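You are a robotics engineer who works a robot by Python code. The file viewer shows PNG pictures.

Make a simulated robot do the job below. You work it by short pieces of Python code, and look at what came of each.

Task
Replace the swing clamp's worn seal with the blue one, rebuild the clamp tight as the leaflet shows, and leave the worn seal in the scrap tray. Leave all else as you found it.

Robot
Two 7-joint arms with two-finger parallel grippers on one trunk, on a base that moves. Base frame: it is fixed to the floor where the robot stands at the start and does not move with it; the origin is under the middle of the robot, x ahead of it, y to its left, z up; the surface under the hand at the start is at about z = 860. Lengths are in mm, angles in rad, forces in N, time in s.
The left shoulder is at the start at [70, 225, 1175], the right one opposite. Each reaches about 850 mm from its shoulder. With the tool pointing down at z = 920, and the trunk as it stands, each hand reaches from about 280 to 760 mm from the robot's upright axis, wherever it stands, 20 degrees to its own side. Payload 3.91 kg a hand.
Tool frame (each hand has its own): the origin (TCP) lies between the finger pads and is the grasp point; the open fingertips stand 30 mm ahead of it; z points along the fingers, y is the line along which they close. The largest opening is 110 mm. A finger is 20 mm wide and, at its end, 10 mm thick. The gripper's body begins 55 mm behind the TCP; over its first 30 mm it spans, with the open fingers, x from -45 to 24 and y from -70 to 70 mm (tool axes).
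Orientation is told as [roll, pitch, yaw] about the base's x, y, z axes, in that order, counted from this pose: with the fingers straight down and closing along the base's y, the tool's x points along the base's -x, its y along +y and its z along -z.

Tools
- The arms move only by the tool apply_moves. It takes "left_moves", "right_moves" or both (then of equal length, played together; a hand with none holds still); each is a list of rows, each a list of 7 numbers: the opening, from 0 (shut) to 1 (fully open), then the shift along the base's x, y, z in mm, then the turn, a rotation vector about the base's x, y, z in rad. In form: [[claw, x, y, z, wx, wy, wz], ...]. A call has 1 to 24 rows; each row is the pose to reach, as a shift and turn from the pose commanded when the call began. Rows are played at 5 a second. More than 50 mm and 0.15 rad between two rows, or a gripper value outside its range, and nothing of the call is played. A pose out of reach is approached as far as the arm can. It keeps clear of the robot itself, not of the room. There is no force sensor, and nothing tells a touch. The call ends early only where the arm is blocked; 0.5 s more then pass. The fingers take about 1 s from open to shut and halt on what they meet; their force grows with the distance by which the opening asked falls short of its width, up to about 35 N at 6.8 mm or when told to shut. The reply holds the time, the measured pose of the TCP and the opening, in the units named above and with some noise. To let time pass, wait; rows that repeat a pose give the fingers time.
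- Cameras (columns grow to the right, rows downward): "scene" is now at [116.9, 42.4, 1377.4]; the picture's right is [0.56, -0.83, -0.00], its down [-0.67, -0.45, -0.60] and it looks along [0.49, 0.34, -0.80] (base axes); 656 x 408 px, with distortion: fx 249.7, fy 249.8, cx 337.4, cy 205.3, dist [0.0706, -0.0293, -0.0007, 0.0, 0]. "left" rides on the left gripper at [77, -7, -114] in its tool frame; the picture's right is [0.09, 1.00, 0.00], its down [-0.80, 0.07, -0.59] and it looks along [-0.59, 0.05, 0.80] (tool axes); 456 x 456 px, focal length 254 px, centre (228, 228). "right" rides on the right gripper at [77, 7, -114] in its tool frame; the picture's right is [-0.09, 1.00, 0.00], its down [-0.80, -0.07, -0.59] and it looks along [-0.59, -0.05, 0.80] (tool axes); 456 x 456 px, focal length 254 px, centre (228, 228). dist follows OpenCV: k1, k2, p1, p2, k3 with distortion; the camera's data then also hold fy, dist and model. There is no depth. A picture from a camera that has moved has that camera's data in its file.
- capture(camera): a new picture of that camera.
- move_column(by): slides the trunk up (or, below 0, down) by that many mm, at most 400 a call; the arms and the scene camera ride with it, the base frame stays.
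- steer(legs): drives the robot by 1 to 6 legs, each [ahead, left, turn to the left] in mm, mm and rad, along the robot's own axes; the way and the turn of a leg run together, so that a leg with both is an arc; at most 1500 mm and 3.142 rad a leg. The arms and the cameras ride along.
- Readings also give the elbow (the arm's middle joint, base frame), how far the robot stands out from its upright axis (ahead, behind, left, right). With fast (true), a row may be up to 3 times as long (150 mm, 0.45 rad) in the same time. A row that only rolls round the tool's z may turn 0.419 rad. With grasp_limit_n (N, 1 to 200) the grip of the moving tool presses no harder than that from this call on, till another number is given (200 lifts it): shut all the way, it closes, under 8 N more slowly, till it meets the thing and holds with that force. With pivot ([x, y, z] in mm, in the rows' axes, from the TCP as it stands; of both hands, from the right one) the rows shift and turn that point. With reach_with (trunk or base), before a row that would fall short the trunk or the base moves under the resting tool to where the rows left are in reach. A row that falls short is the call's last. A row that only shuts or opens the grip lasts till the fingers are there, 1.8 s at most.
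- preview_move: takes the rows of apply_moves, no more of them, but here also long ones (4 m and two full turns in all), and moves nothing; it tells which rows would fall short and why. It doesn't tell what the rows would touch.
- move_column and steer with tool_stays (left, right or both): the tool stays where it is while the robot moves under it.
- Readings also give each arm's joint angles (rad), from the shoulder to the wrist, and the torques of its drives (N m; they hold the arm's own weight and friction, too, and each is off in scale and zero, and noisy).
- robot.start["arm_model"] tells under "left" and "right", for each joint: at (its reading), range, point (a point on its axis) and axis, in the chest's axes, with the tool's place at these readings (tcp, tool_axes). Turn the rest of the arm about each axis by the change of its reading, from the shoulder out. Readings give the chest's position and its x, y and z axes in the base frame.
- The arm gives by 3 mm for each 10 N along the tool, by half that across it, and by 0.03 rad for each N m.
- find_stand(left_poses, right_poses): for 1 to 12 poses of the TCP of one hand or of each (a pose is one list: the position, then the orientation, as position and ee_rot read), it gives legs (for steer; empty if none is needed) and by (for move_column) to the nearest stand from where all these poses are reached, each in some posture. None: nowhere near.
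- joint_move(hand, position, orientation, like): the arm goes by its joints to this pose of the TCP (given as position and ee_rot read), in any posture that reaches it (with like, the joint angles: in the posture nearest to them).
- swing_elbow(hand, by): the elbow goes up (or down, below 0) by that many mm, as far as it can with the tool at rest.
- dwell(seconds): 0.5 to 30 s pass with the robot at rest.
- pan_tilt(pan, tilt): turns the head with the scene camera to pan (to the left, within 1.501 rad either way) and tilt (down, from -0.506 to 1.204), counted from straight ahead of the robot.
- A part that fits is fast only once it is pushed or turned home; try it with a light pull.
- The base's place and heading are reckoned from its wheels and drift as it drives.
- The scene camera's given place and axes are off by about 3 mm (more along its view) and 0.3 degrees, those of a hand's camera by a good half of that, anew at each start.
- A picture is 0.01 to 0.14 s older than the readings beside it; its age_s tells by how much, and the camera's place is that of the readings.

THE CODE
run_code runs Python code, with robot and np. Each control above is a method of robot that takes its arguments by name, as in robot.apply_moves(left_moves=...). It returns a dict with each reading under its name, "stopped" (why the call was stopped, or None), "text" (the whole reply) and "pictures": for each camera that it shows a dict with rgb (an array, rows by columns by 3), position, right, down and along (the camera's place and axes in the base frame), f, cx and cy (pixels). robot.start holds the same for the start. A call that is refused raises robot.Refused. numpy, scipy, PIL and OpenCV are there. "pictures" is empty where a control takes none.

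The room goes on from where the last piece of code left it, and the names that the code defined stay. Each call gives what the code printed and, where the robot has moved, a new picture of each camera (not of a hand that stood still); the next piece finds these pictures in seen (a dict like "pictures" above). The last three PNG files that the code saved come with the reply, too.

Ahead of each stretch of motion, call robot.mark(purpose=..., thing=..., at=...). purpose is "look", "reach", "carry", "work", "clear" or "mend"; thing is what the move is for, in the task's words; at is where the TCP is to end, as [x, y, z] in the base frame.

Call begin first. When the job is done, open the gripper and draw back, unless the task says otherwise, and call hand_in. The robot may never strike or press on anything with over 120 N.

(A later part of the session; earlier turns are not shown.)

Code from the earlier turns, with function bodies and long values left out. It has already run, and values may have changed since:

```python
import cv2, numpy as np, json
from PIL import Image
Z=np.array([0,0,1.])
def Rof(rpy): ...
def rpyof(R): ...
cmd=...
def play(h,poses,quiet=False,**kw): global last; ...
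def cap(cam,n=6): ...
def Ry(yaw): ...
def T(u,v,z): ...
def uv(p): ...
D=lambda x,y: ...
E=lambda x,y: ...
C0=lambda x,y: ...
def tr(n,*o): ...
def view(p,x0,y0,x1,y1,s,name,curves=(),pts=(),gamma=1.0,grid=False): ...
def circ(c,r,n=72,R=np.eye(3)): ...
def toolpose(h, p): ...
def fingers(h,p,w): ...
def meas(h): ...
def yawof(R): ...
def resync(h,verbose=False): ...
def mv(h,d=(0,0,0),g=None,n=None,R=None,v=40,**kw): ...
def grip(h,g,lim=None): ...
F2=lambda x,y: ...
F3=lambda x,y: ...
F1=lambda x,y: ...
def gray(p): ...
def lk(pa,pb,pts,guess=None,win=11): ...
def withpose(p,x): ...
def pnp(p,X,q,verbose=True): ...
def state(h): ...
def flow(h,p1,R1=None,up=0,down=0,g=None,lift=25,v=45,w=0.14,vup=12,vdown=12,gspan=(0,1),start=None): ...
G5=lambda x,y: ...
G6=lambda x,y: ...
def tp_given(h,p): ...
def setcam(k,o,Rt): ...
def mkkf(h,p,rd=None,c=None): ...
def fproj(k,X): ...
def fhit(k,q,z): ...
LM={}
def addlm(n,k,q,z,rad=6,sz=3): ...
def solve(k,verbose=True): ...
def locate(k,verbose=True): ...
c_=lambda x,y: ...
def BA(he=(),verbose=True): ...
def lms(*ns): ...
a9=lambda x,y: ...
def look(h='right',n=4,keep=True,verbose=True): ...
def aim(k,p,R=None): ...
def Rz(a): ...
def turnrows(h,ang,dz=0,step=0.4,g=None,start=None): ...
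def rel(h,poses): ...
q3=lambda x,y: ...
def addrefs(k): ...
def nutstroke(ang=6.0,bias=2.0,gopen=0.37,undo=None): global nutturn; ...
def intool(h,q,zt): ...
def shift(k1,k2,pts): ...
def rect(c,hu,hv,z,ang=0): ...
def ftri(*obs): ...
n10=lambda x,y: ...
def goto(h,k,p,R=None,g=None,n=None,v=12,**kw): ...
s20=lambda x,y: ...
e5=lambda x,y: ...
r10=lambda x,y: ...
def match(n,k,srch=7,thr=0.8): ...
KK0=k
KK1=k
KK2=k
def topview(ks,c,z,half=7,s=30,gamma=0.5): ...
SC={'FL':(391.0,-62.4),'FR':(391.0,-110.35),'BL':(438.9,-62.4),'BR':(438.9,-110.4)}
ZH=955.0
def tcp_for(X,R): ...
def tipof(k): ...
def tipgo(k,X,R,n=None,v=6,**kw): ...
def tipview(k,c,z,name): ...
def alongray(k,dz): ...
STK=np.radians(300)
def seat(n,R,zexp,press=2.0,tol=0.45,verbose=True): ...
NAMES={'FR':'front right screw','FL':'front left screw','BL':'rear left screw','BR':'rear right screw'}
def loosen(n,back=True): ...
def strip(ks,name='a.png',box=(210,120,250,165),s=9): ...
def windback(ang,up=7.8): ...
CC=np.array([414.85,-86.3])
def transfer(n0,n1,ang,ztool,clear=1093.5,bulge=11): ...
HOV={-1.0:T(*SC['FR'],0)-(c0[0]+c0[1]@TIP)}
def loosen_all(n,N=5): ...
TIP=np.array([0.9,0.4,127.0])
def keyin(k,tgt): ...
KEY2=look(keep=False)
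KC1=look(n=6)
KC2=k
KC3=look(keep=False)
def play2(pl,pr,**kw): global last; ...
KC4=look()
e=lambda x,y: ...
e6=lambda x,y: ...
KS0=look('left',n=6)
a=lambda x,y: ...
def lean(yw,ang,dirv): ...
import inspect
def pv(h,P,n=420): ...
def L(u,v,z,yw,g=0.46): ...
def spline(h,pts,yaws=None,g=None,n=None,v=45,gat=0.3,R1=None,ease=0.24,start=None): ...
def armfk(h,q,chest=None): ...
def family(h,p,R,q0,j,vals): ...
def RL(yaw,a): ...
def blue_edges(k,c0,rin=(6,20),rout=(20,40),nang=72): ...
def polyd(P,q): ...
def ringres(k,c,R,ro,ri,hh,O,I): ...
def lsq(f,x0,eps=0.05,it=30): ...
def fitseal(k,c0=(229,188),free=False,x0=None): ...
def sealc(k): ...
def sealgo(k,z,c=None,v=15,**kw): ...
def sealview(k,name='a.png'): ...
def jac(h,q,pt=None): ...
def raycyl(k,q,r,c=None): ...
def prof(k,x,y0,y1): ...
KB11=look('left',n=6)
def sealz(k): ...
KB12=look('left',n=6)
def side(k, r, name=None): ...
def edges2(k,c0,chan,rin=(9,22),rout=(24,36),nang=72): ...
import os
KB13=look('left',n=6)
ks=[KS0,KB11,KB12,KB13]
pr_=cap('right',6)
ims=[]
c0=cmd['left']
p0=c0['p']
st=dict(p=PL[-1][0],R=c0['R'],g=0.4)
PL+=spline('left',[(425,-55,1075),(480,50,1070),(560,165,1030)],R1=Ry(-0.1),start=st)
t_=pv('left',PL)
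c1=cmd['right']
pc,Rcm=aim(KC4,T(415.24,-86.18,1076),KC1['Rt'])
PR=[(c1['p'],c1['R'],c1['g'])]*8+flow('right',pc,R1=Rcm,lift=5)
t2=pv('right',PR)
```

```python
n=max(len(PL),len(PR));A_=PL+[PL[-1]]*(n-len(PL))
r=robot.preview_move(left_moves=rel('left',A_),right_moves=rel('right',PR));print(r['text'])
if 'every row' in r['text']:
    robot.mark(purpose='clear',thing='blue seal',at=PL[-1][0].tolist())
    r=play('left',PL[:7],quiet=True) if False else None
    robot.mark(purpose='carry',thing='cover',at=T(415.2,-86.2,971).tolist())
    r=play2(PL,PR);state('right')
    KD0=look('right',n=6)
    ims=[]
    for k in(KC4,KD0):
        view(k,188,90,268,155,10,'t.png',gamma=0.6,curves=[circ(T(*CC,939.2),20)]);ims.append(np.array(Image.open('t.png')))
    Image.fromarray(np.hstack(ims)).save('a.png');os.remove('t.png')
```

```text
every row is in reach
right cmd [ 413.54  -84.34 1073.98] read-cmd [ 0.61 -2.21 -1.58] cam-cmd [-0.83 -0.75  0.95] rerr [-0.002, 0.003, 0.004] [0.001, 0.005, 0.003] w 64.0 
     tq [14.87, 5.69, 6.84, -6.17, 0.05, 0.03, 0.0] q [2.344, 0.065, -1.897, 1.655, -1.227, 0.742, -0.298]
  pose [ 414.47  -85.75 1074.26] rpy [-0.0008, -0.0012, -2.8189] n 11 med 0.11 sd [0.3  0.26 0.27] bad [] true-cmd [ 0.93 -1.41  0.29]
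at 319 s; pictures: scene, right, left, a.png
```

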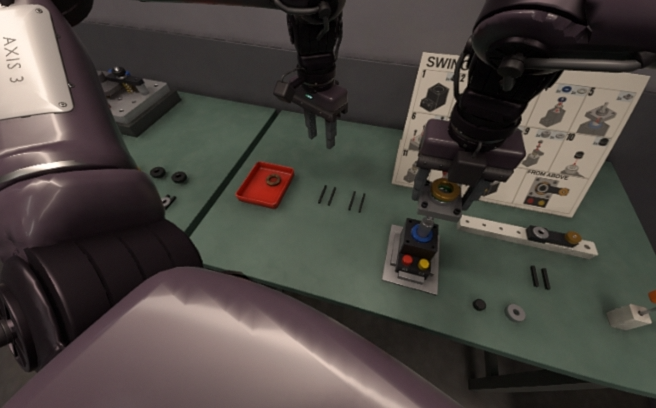

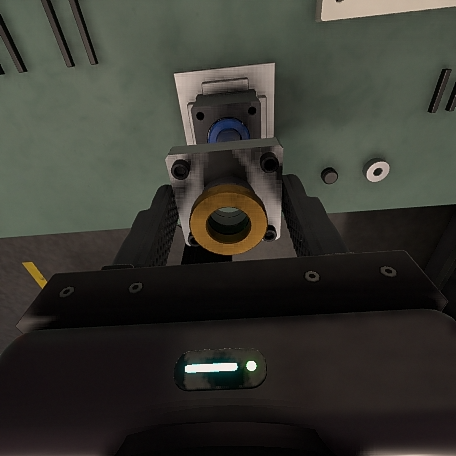

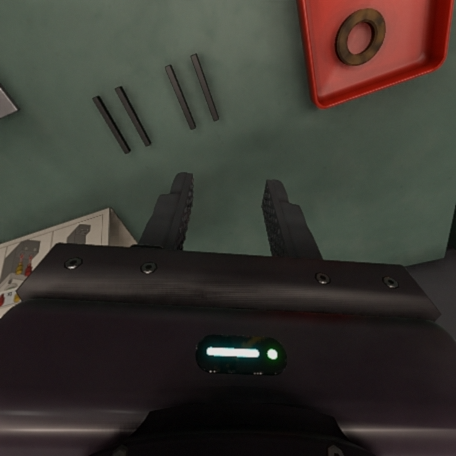

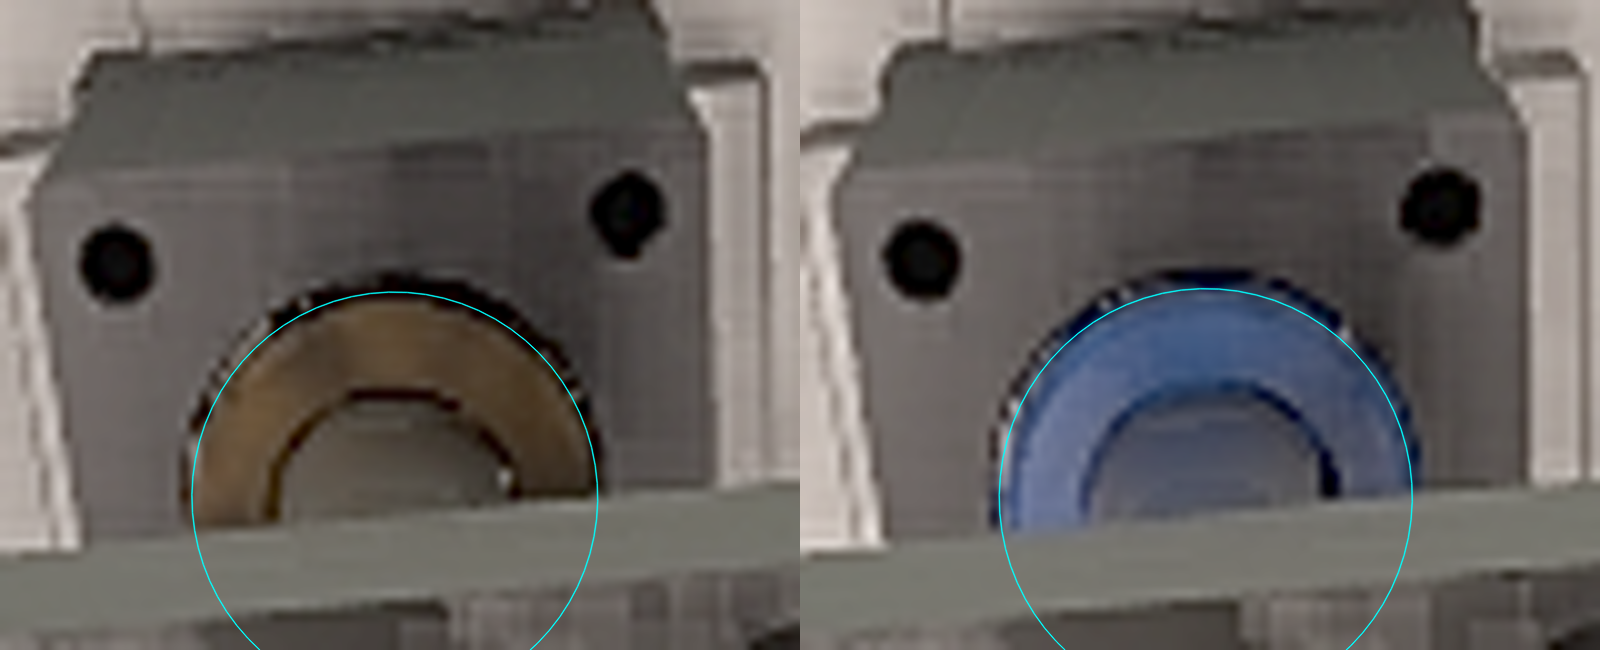

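```python
CV=uv(KC1['o'])
print(CV,[np.round(uv(k['o']),2).tolist() for k in(KC2,KC3)])
r=goto('right',KD0,T(CV[0],CV[1],1017),KC1['Rt'],v=16);state('right')
KD1=look('right',n=6)
def cmpv(ks,box=(140,100,320,260),s=4,gamma=0.6,name='a.png',curves=()):
    ims=[]
    for k in ks:
        view(k,*box,s,'t.png',gamma=gamma,curves=curves);ims.append(np.array(Image.open('t.png')))
    Image.fromarray(np.hstack(ims)).save(name);os.remove('t.png')
cmpv([KC3,KD1])
```

```text
[415.24 -86.18 971.  ] [[414.95, -86.37, 977.93], [416.14, -85.41, 1020.7]]
right cmd [ 414.32  -84.77 1016.71] read-cmd [ 0.85 -0.64 -1.01] cam-cmd [-0.85 -1.57  0.82] rerr [0.001, -0.002, 0.005] [0.004, -0.001, 0.002] w 64.0 
     tq [15.62, 5.1, 7.94, -5.24, -0.04, 0.07, -0.02] q [2.231, 0.066, -1.93, 1.709, -1.159, 0.599, -0.239]
  pose [ 415.09  -86.42 1017.38] rpy [-0.0031, 0.0084, -2.8199] n 12 med 0.11 sd [0.21 0.17 0.19] bad [] true-cmd [ 0.77 -1.65  0.67]
at 321 s; pictures: scene, right, a.png
```

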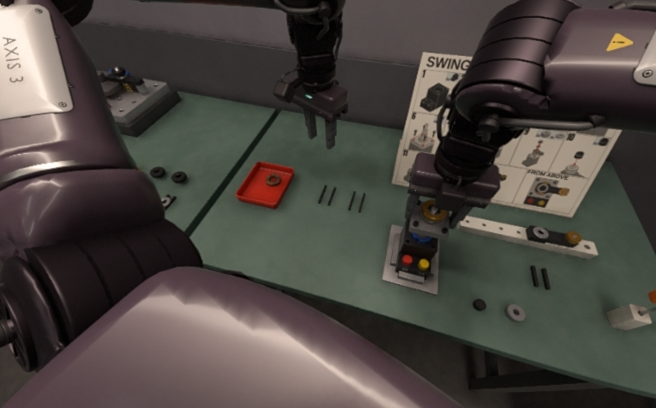

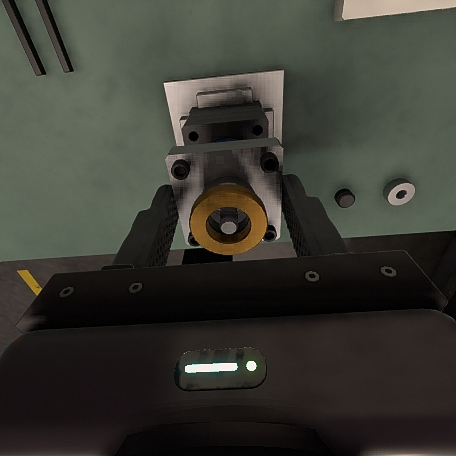

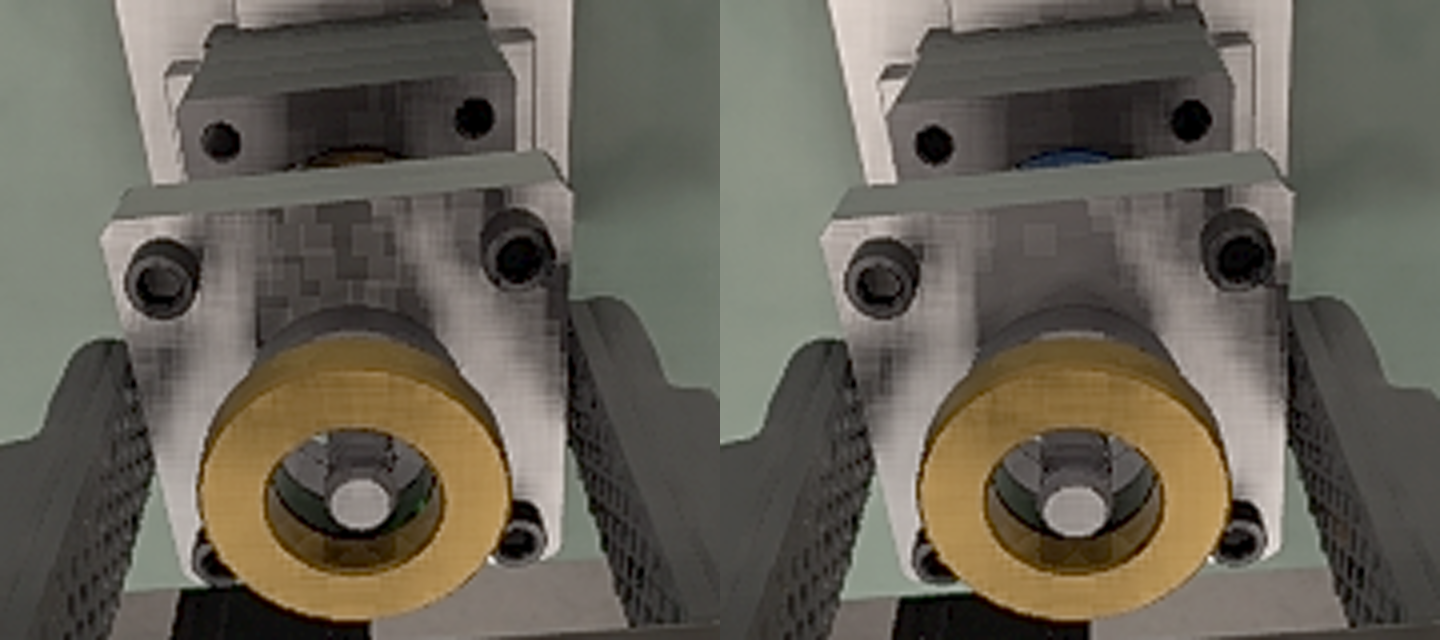

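```python
Rm=Rof([-0.0015,0.003,-2.8195])
r=goto('right',KD1,T(CV[0],CV[1],1003),Rm,v=5);state('right')
KD2=look('right',n=6);cmpv([KD1,KD2])
```

```text
right cmd [ 414.47  -84.54 1002.33] read-cmd [-0.73 -3.25 -1.13] cam-cmd [-0.81 -1.74  0.47] rerr [0.0, -0.005, 0.005] [0.006, -0.003, 0.004] w 64.0 
     tq [15.27, 4.28, 7.71, -5.43, 0.08, -0.05, 0.0] q [2.203, 0.063, -1.943, 1.716, -1.145, 0.569, -0.232]
  pose [ 414.67  -86.81 1002.6 ] rpy [-0.0025, 0.0059, -2.8188] n 11 med 0.13 sd [0.24 0.19 0.18] bad ['oBL'] true-cmd [ 0.2  -2.28  0.27]
at 322 s; pictures: scene, right, a.png
```

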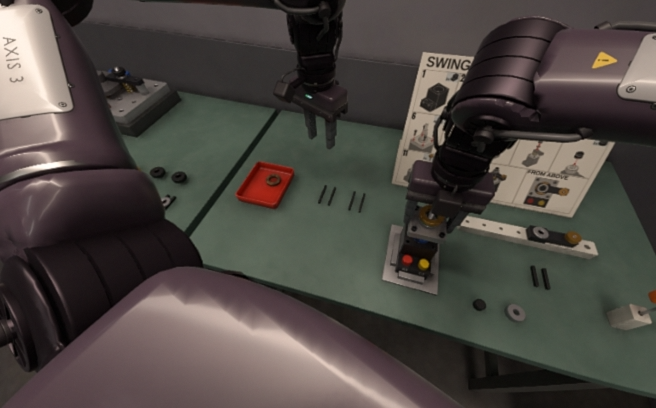

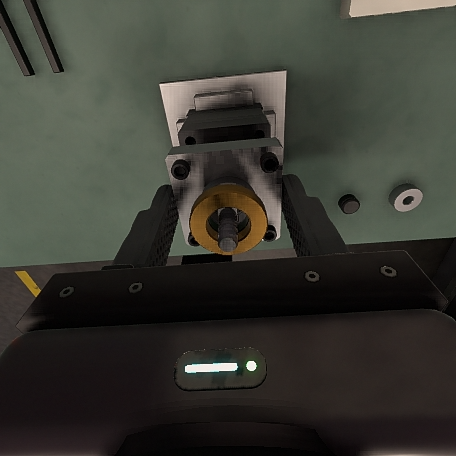

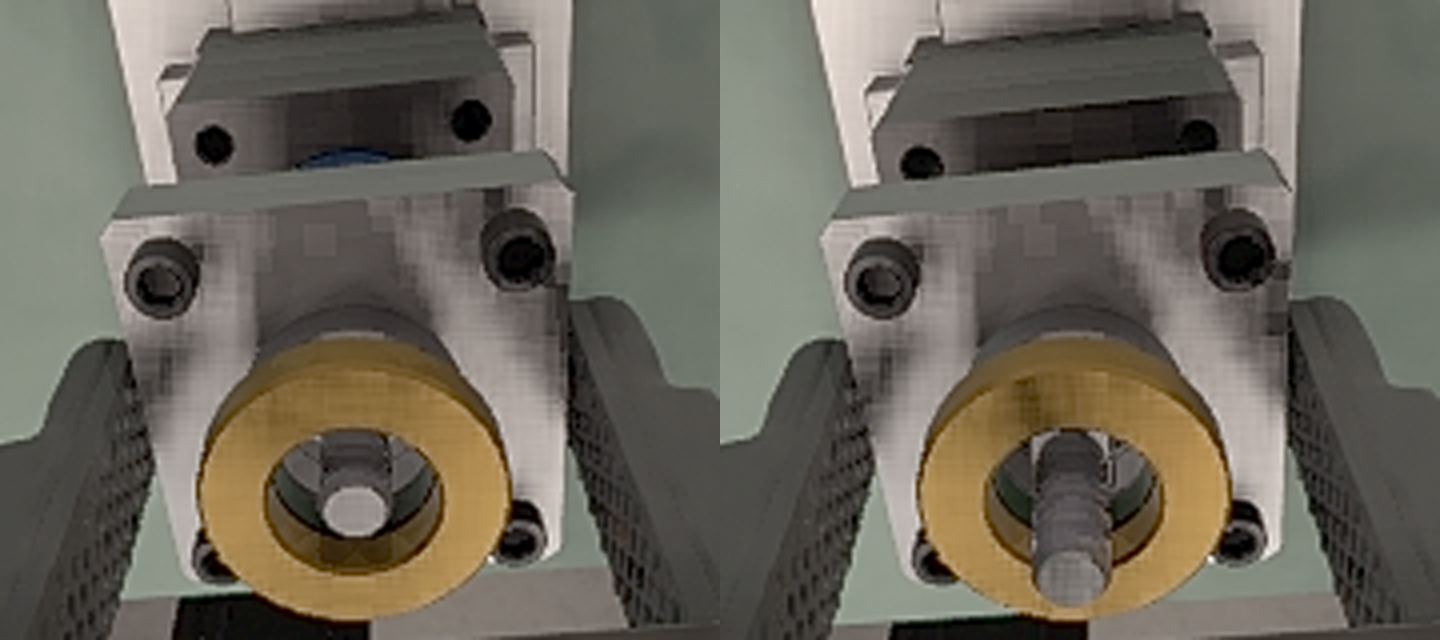

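```python
r=goto('right',KD2,T(CV[0],CV[1],983.5),None,v=5);state('right')
KD3=look('right',n=6);cmpv([KC2,KD3])
ps=cap('scene',6);view(ps,385,190,475,280,9,'b.png',gamma=0.6)
```

```text
right cmd [415.04 -83.9  983.23] read-cmd [-0.1  -1.86 -0.33] cam-cmd [-1.58 -1.61  1.46] rerr [-0.001, -0.004, 0.004] [0.004, -0.001, 0.003] w 64.0 
     tq [15.15, 4.71, 7.98, -4.8, 0.32, -0.05, 0.04] q [2.176, 0.045, -1.97, 1.719, -1.11, 0.538, -0.213]
  pose [415.26 -85.25 983.4 ] rpy [-0.0004, 0.0028, -2.8194] n 10 med 0.19 sd [0.22 0.17 0.16] bad [] true-cmd [ 0.22 -1.35  0.17]
at 323 s; pictures: scene, right, a.png, b.png
```

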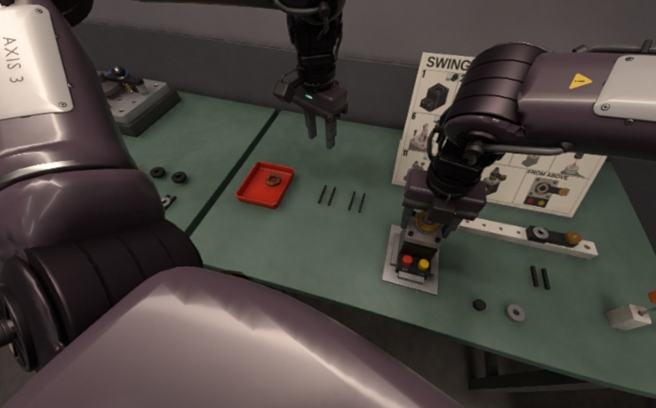

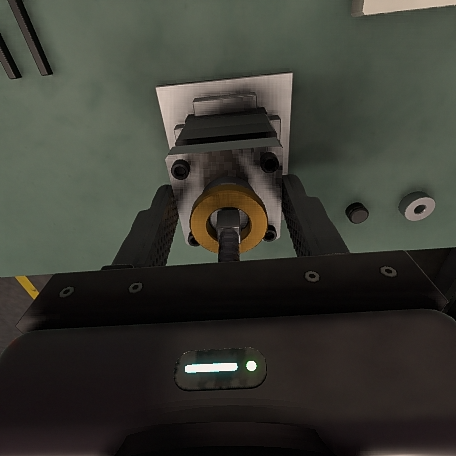

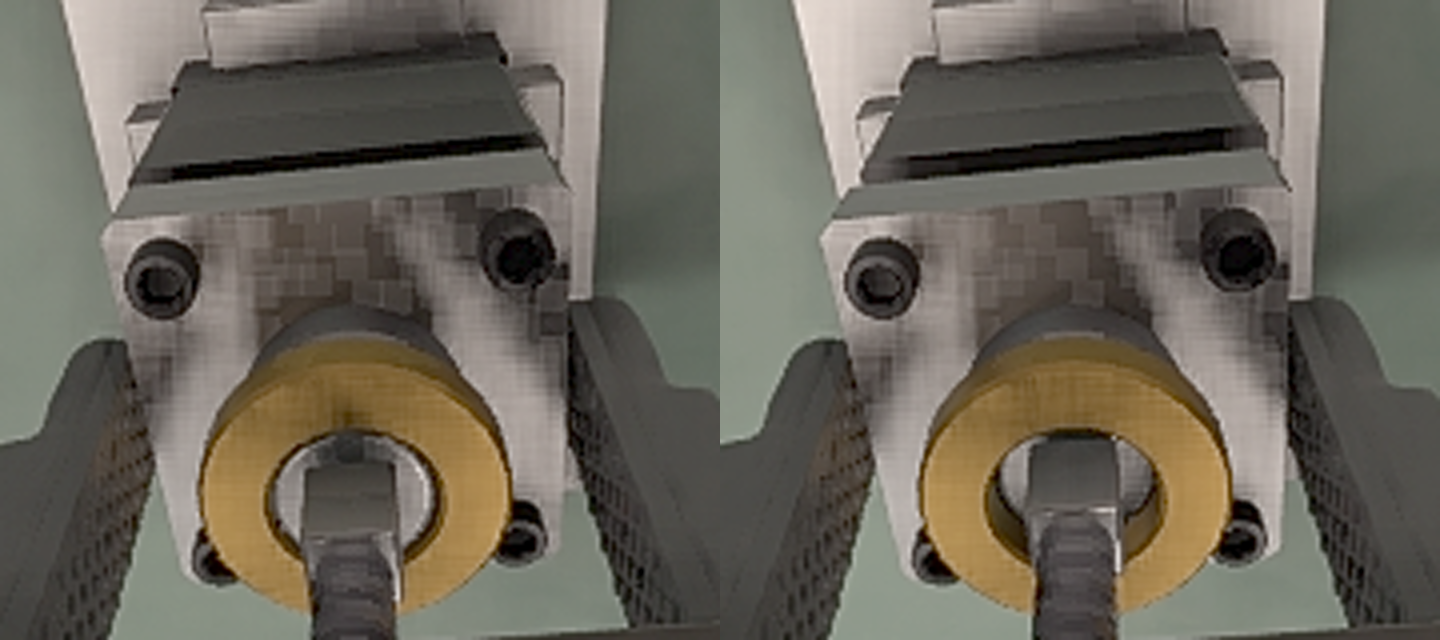

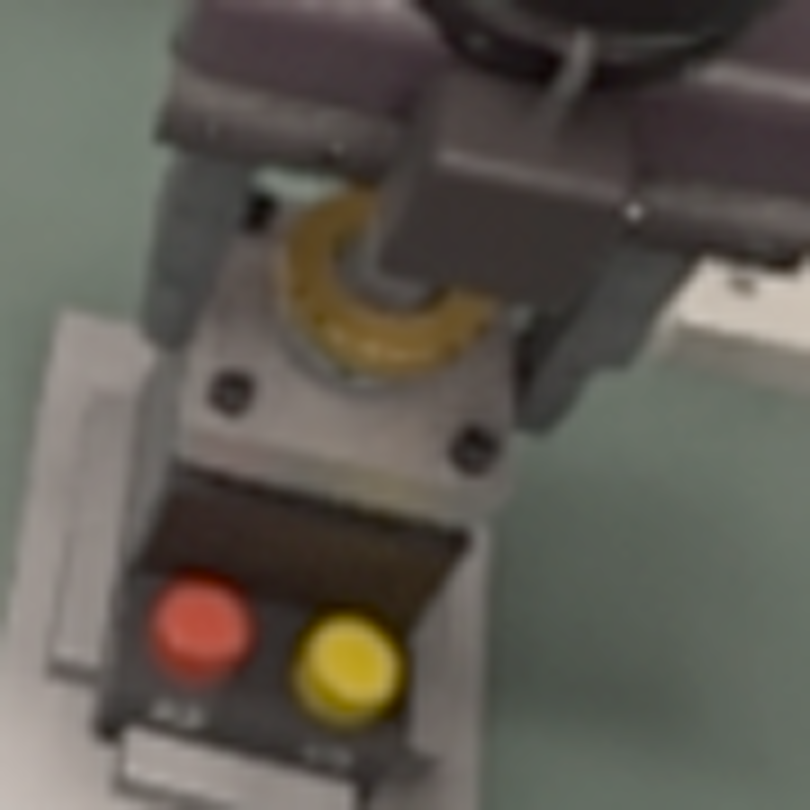

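```python
pc,_=aim(KD3,T(CV[0]-0.1,CV[1]+0.1,976.5));c0=cmd['right']
P=[(np.r_[pc[:2],c0['p'][2]-1],c0['R'],c0['g']),(np.r_[pc[:2],c0['p'][2]-4],c0['R'],c0['g']),(pc,c0['R'],c0['g'])]
r=play('right',P,quiet=True);state('right')
KD4=look('right',n=6);cmpv([KC2,KD4])
```

```text
right cmd [414.93 -84.73 976.33] read-cmd [-0.77 -2.14 -2.43] cam-cmd [ 0.44  0.01 -0.32] rerr [-0.001, -0.001, 0.005] [0.002, 0.001, 0.003] w 64.0 
     tq [15.84, 3.88, 7.63, -5.27, 0.08, -0.03, 0.01] q [2.161, 0.044, -1.979, 1.717, -1.103, 0.524, -0.213]
  pose [415.88 -85.93 976.26] rpy [-0.0014, 0.0021, -2.8194] n 9 med 0.22 sd [0.21 0.17 0.18] bad ['k4'] true-cmd [ 0.96 -1.2  -0.06]
at 324 s; pictures: scene, right, a.png
```

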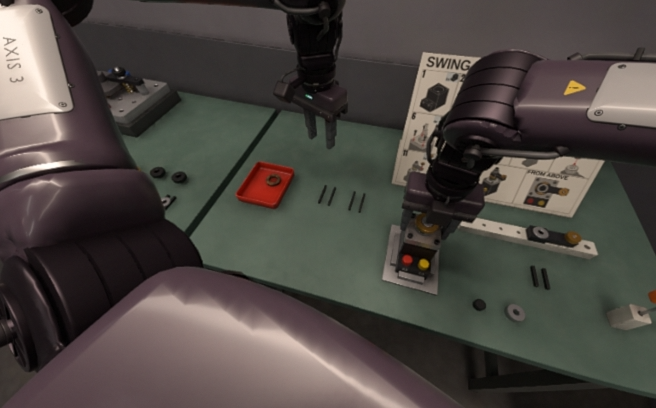

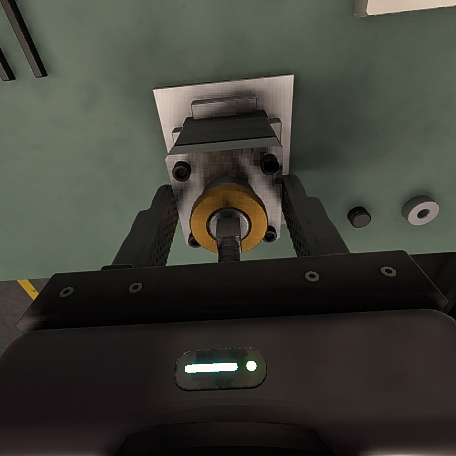

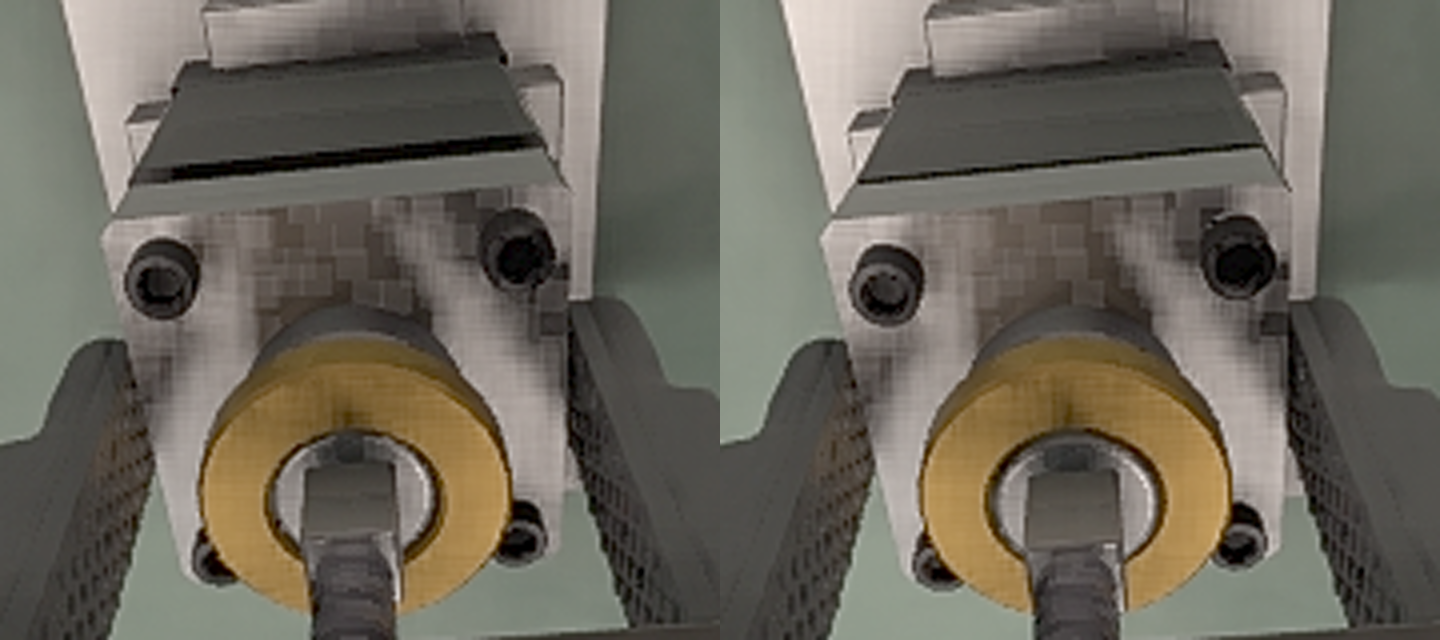

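```python
pc,_=aim(KD4,T(CV[0]-0.15,CV[1]-0.1,970.0));c0=cmd['right']
P=[(np.r_[pc[:2],c0['p'][2]-0.5],c0['R'],c0['g']),(np.r_[pc[:2],c0['p'][2]-3.5],c0['R'],c0['g']),(pc,c0['R'],c0['g'])]
r=play('right',P,quiet=True);state('right')
KD5=look('right',n=6);cmpv([KC1,KD5],box=(155,135,300,260),s=5)
```

```text
right cmd [414.14 -85.08 970.06] read-cmd [ 1.18 -3.02  0.04] cam-cmd [-0.06 -1.91  2.04] rerr [-0.0, -0.003, 0.005] [0.003, -0.002, 0.005] w 64.0 
     tq [14.87, 4.62, 7.26, -4.47, 0.1, -0.08, -0.04] q [2.152, 0.045, -1.984, 1.723, -1.098, 0.51, -0.211]
  pose [415.46 -86.89 971.34] rpy [-0.0023, 0.0032, -2.8189] n 9 med 0.16 sd [0.2  0.16 0.17] bad [] true-cmd [ 1.32 -1.81  1.27]
at 325 s; pictures: scene, right, a.png
```

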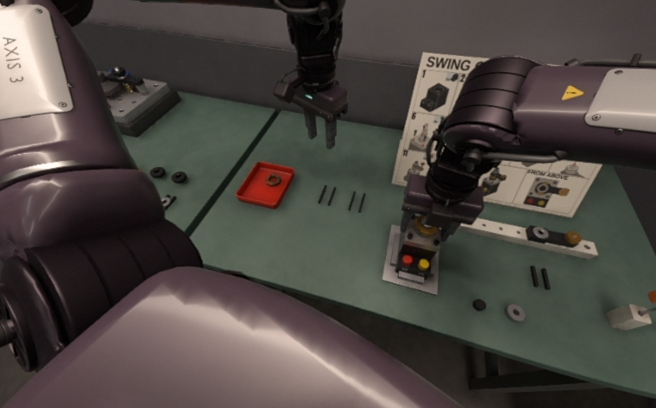

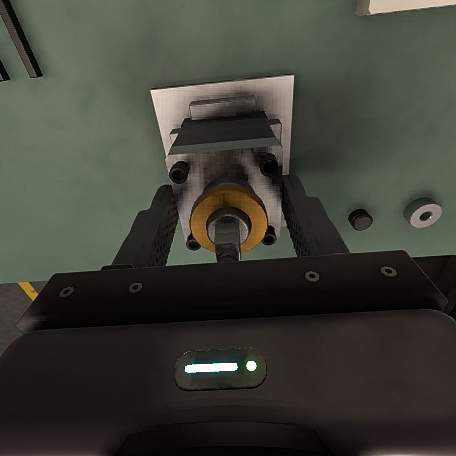

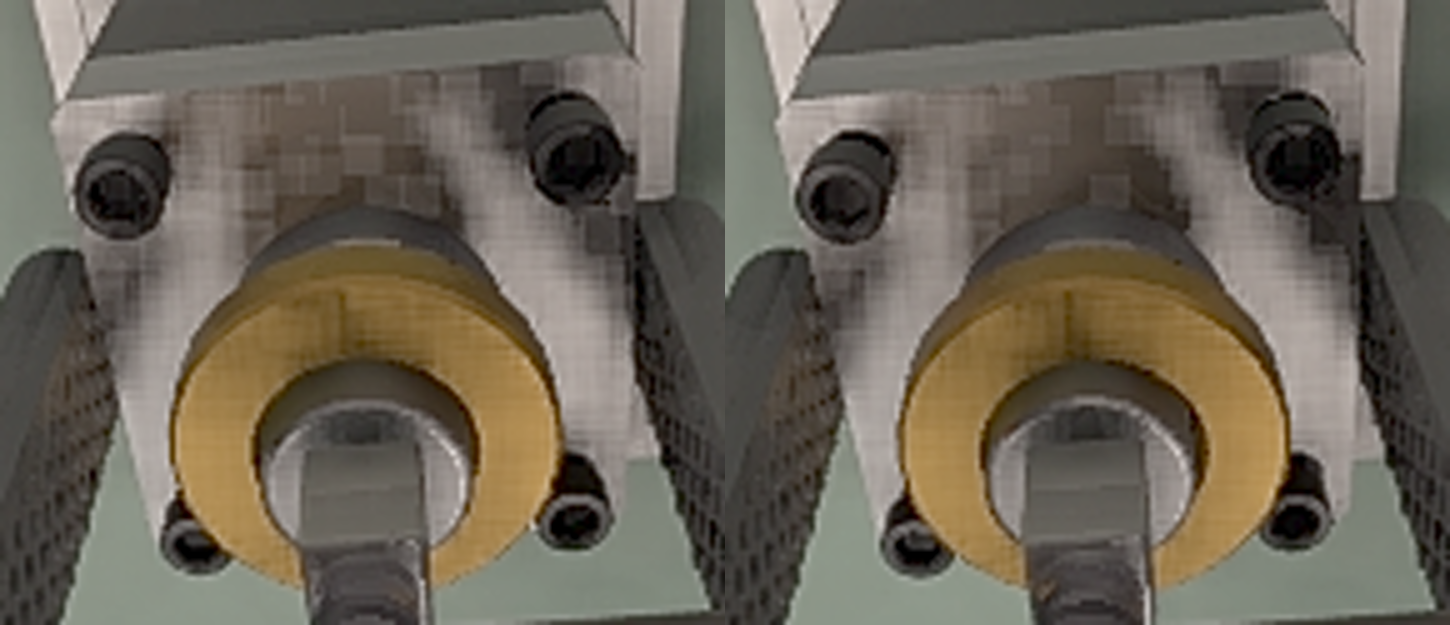

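```python
robot.mark(purpose='work',thing='cover',at=T(CV[0],CV[1],971).tolist())
c0=cmd['right']
P=[(c0['p']+T(-0.2,0.8,0.3),c0['R'],c0['g']),(c0['p']+T(-0.2,0.8,-1.5),c0['R'],c0['g']),(c0['p']+T(-0.2,0.8,-3.5),c0['R'],c0['g'])]
r=play('right',P,quiet=True);state('right')
KD6=look('right',n=6);cmpv([KC1,KD6],box=(155,135,300,260),s=5)
```

```text
right cmd [413.94 -84.28 966.56] read-cmd [ 0.85 -3.54  3.44] cam-cmd [ 0.57 -0.79  5.72] rerr [-0.001, -0.001, 0.005] [0.004, -0.002, 0.004] w 64.0 
     tq [11.26, 1.87, 5.28, -3.22, 0.23, 0.15, -0.01] q [2.15, 0.044, -1.984, 1.721, -1.098, 0.51, -0.211]
  pose [414.97 -86.25 971.1 ] rpy [-0.0015, 0.0022, -2.8193] n 9 med 0.18 sd [0.2  0.16 0.17] bad ['k4'] true-cmd [ 1.03 -1.97  4.53]
at 325 s; pictures: scene, a.png
```

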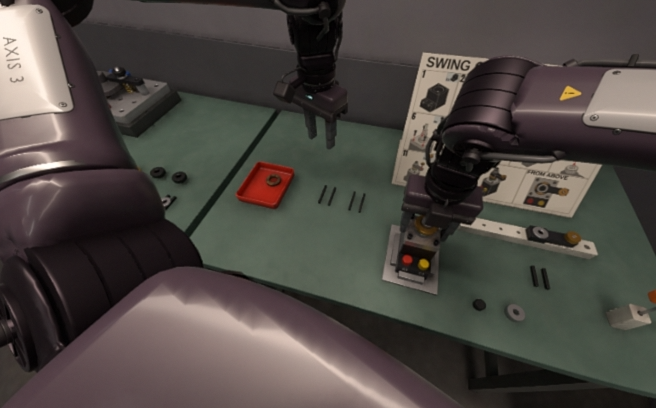

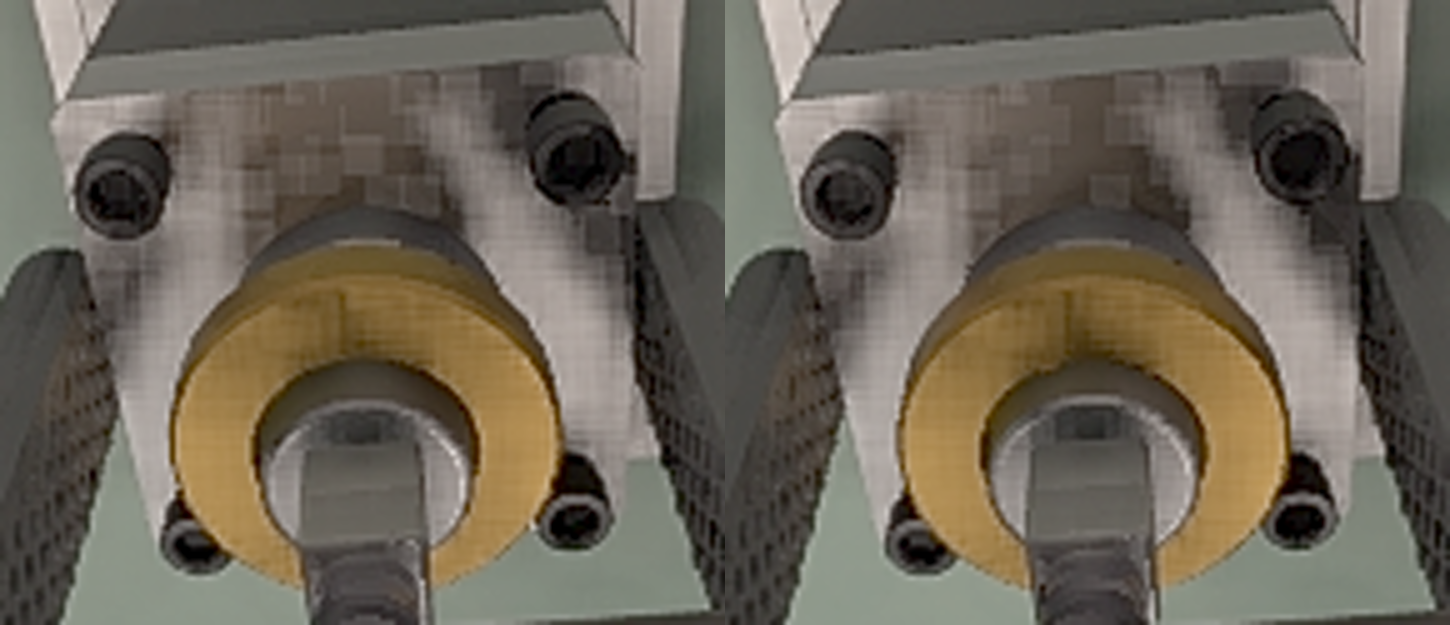

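```python
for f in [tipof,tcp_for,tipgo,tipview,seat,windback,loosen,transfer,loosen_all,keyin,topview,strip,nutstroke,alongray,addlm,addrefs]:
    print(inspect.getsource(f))
print(TIP,SC,NAMES,STK,HOV,ZH)
print({n:(LM[n]['on'],np.round(uv(LM[n]['X']),1).tolist()) for n in LM})
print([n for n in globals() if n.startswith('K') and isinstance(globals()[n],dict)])
```

```text
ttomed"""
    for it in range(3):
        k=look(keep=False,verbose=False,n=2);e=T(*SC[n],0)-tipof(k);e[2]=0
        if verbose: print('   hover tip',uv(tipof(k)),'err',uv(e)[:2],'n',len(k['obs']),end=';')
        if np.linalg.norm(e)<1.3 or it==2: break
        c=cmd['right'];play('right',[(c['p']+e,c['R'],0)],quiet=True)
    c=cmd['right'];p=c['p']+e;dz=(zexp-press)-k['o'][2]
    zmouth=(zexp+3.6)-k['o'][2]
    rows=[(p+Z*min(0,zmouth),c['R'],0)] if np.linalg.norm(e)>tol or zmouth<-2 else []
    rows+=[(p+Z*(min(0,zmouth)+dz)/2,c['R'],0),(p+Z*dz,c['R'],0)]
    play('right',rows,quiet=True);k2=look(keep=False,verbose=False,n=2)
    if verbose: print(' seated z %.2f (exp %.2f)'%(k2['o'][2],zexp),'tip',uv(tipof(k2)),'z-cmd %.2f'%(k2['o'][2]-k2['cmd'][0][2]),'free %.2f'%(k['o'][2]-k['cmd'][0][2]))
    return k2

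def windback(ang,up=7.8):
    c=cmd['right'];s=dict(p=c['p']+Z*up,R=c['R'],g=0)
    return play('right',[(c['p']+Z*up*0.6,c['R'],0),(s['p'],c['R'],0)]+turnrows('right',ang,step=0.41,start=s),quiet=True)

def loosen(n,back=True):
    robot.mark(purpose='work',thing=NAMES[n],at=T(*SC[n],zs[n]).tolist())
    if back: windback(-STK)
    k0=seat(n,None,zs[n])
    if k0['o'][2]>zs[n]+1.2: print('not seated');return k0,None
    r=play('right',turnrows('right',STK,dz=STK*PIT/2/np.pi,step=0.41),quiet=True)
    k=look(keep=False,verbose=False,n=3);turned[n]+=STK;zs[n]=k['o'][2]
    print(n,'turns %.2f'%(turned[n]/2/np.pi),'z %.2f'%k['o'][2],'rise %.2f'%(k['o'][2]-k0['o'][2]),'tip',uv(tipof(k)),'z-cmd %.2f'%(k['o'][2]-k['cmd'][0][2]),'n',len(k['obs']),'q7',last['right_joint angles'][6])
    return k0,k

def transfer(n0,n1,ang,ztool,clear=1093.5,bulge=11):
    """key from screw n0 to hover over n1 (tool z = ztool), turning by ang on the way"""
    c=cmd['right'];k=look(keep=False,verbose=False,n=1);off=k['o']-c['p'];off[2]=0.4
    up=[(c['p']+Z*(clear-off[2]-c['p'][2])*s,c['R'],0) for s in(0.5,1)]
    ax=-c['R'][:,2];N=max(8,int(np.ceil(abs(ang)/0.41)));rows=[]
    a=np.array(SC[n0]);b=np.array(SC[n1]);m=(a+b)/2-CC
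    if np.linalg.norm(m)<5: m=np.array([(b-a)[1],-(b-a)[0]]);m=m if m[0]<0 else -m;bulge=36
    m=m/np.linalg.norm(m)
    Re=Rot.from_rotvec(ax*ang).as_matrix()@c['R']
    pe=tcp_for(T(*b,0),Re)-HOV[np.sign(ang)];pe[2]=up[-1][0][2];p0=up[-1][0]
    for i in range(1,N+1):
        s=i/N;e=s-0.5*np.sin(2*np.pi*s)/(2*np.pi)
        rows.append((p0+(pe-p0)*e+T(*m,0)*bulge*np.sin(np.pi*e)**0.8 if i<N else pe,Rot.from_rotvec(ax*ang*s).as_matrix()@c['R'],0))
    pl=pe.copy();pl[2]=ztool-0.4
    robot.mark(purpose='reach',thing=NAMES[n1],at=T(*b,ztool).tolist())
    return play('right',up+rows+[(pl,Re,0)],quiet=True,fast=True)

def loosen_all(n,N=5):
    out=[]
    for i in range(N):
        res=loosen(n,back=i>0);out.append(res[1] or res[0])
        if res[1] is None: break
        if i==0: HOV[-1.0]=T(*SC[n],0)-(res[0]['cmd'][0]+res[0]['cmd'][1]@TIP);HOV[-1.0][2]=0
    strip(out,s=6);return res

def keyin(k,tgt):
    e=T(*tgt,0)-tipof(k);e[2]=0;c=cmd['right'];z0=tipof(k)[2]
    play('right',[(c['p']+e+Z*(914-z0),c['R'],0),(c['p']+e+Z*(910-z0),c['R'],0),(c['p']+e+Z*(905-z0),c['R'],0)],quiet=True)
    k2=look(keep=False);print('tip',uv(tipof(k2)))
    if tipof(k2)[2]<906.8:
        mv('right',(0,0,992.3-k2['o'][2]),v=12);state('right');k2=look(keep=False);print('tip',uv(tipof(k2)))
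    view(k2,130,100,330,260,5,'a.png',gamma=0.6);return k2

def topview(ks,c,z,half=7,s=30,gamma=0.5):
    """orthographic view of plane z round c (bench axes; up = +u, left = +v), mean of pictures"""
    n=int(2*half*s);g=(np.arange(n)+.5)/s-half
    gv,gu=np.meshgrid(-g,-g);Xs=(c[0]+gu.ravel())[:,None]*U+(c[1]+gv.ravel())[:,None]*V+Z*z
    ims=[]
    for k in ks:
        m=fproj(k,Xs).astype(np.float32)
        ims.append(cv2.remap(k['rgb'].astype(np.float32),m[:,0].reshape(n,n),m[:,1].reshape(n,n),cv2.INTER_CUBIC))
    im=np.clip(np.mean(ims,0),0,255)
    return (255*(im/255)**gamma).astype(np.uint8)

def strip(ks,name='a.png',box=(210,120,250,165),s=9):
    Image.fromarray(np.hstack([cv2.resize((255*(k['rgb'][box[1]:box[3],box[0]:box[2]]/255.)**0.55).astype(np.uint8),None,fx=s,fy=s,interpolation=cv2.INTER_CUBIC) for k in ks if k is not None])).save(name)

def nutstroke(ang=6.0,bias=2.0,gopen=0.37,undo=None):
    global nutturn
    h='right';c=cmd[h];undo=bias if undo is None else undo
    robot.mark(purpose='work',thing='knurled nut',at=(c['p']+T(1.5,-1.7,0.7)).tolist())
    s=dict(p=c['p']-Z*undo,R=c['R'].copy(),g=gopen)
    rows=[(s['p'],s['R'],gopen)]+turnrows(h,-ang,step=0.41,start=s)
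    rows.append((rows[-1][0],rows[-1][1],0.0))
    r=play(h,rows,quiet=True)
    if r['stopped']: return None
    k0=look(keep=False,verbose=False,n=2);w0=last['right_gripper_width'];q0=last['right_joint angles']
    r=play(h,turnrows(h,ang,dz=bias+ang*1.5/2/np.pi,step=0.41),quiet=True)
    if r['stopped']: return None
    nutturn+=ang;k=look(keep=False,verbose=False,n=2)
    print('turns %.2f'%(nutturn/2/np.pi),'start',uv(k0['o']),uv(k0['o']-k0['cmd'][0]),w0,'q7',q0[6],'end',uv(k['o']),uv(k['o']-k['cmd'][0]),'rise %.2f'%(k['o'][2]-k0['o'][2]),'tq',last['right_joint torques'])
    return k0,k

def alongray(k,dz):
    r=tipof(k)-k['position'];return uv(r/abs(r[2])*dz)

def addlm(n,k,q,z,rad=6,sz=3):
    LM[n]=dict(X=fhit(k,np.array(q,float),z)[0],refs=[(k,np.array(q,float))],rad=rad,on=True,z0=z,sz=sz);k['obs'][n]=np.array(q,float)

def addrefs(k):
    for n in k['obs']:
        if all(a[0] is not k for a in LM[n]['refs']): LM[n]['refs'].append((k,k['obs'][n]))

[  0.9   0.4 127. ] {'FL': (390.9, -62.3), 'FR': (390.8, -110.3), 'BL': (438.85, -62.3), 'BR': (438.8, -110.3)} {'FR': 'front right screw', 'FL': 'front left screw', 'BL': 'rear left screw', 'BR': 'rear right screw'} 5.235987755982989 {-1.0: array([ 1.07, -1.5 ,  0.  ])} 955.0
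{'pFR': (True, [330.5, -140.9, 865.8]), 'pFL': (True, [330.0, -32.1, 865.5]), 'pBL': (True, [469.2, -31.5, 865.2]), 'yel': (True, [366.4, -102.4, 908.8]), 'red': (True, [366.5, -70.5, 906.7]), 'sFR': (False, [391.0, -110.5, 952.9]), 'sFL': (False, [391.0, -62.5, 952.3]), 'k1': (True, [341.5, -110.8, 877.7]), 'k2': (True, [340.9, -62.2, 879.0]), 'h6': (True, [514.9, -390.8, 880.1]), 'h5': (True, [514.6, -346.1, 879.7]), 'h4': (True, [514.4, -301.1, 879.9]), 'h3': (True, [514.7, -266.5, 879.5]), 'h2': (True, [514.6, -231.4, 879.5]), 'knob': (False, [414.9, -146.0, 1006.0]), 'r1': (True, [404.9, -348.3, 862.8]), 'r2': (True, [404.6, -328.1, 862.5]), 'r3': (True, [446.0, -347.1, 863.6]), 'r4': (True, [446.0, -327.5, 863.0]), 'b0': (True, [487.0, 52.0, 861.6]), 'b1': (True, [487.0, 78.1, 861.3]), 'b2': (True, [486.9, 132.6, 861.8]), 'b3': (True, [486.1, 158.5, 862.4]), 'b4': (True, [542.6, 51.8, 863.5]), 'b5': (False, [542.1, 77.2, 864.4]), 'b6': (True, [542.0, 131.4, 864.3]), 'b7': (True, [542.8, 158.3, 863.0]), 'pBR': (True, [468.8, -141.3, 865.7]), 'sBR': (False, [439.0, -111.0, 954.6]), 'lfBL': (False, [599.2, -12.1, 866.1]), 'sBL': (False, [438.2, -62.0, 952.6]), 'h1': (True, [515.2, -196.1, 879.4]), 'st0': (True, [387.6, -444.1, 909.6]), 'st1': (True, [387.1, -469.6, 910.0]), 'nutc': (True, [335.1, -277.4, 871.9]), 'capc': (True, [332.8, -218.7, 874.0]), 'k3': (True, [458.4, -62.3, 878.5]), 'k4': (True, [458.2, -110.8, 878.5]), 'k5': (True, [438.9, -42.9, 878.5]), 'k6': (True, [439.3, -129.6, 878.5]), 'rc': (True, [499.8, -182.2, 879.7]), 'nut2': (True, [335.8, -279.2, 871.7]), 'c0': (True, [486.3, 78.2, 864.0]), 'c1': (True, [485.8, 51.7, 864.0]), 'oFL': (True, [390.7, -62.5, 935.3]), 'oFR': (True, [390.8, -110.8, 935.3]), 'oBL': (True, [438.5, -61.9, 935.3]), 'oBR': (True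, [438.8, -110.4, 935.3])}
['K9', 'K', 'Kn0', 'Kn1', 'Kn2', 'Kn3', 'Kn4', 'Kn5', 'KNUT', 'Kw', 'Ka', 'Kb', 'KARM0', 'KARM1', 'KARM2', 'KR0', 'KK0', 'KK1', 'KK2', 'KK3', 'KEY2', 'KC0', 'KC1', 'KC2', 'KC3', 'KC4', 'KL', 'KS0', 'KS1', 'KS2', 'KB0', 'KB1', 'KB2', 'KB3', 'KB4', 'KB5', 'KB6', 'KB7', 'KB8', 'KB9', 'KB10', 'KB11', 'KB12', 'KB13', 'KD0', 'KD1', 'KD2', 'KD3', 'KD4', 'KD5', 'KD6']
at 325 s; pictures: none, as the robot has not moved
```

```python
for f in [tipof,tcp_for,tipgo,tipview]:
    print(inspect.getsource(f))
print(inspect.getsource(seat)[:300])
for nm in('KK0','KK1','KK2','KK3','KEY2'):
    k=globals()[nm];print(nm,uv(k['o']),np.round(rpyof(k['Rt']),3),uv(k['cmd'][0]),np.round(rpyof(k['cmd'][1]),3))
cmpv([KK0,KK1,KK2,KEY2],box=(140,90,320,260),s=2)
view(KEY2,100,60,360,280,4,'b.png',gamma=0.6)
```

```text
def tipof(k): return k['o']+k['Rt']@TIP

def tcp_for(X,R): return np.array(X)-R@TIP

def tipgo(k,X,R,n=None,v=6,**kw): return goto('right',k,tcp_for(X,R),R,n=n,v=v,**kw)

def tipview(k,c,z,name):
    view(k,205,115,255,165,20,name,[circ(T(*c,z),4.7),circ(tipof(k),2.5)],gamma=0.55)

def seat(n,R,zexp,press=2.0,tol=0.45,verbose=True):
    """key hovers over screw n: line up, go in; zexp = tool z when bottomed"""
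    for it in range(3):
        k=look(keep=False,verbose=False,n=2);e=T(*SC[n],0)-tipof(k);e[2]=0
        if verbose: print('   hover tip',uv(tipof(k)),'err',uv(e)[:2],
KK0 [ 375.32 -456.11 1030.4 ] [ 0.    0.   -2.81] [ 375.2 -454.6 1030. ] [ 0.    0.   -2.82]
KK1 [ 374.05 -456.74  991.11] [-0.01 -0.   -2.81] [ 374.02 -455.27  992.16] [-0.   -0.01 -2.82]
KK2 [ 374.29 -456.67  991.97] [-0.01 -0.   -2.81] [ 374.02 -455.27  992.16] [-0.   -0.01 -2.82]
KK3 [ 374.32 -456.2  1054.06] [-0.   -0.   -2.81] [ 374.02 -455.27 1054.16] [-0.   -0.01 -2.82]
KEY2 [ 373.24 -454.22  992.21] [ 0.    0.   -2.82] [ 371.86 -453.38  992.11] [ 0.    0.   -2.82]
at 325 s; pictures: a.png, b.png
```

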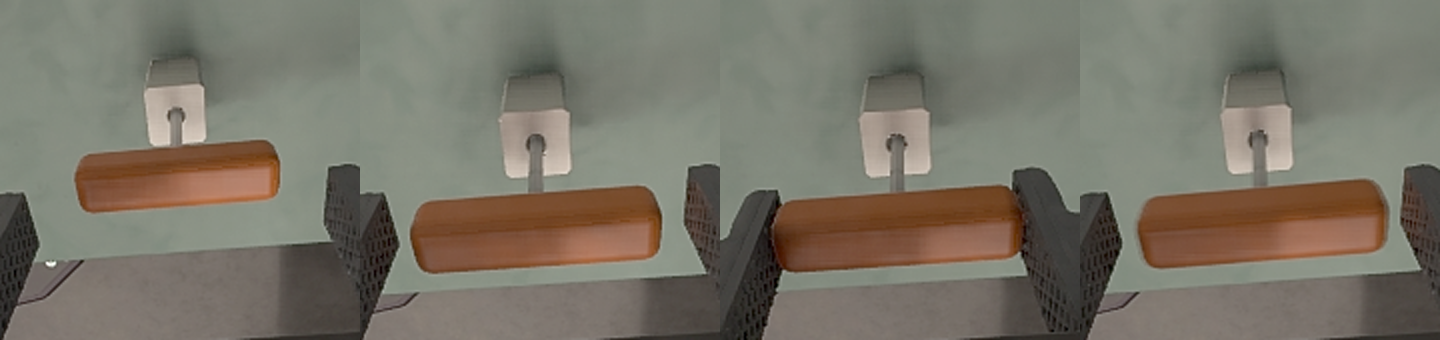

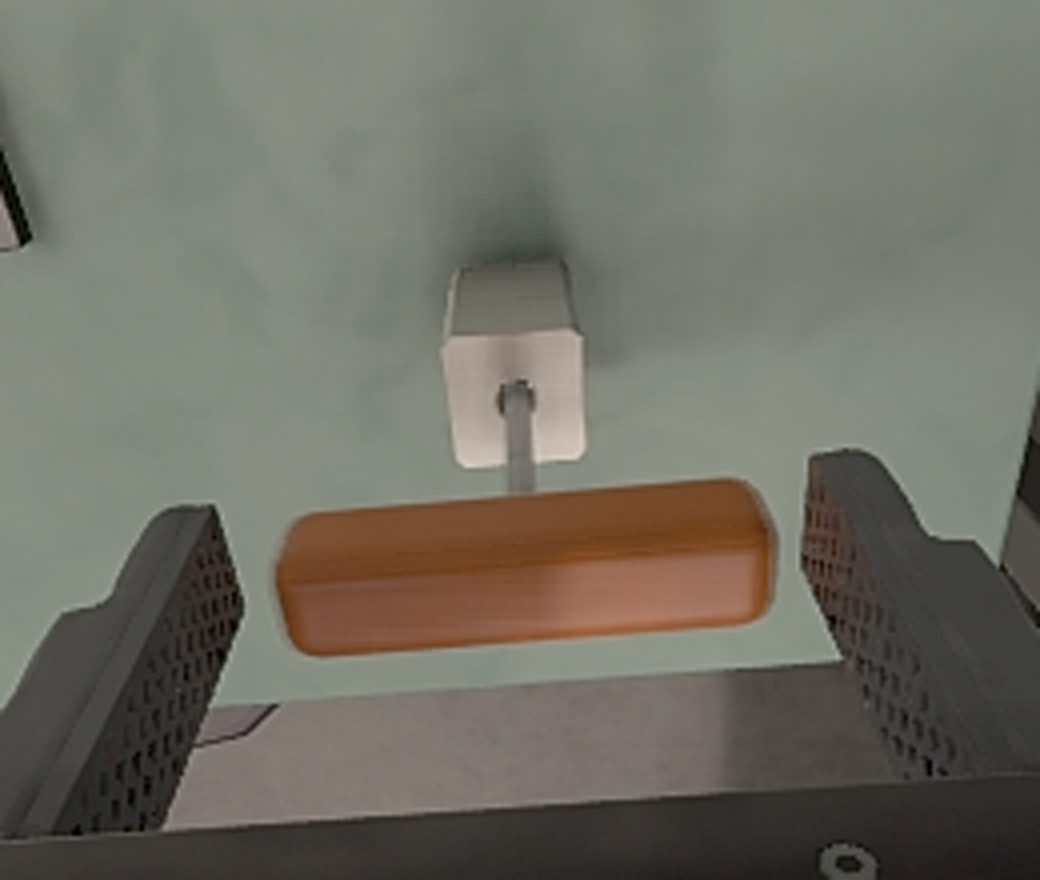

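```python
for n in('oFL','oFR','oBL','oBR'): LM[n]['on']=False
robot.mark(purpose='clear',thing='cover',at=T(415,-86,1060).tolist())
c0=cmd['right']
r=play('right',[(c0['p']+Z*4,c0['R'],0.0)],quiet=True) if False else None
r=play('right',[(c0['p']+Z*3.5,c0['R'],0.84)],quiet=True);r=grip('right',0.84)
KD7=look('right',n=10);state('right')
ims=[]
for ks in([KD7],[KD6,KD5],[KC1]):
    ims.append(np.hstack([topview(ks,SC[n],959,half=7,s=24,gamma=0.4) for n in('FL','FR','BL','BR')]))
Image.fromarray(np.vstack(ims)).save('a.png')
```

```text
pose [414.68 -85.56 970.26] rpy [-0.0012, 0.0003, -2.8192] n 10 med 0.21 sd [0.19 0.16 0.16] bad [] true-cmd [ 0.74 -1.28  0.2 ]
right cmd [413.94 -84.28 970.06] read-cmd [-0.39 -0.91  0.24] cam-cmd [-0.01 -1.46  0.5 ] rerr [-0.001, -0.001, 0.005] [0.003, 0.0, 0.004] w 92.1 
     tq [13.95, 3.87, 6.64, -4.14, 0.08, 0.0, 0.02] q [2.149, 0.04, -1.983, 1.721, -1.1, 0.51, -0.209]
at 327 s; pictures: scene, right, a.png
```

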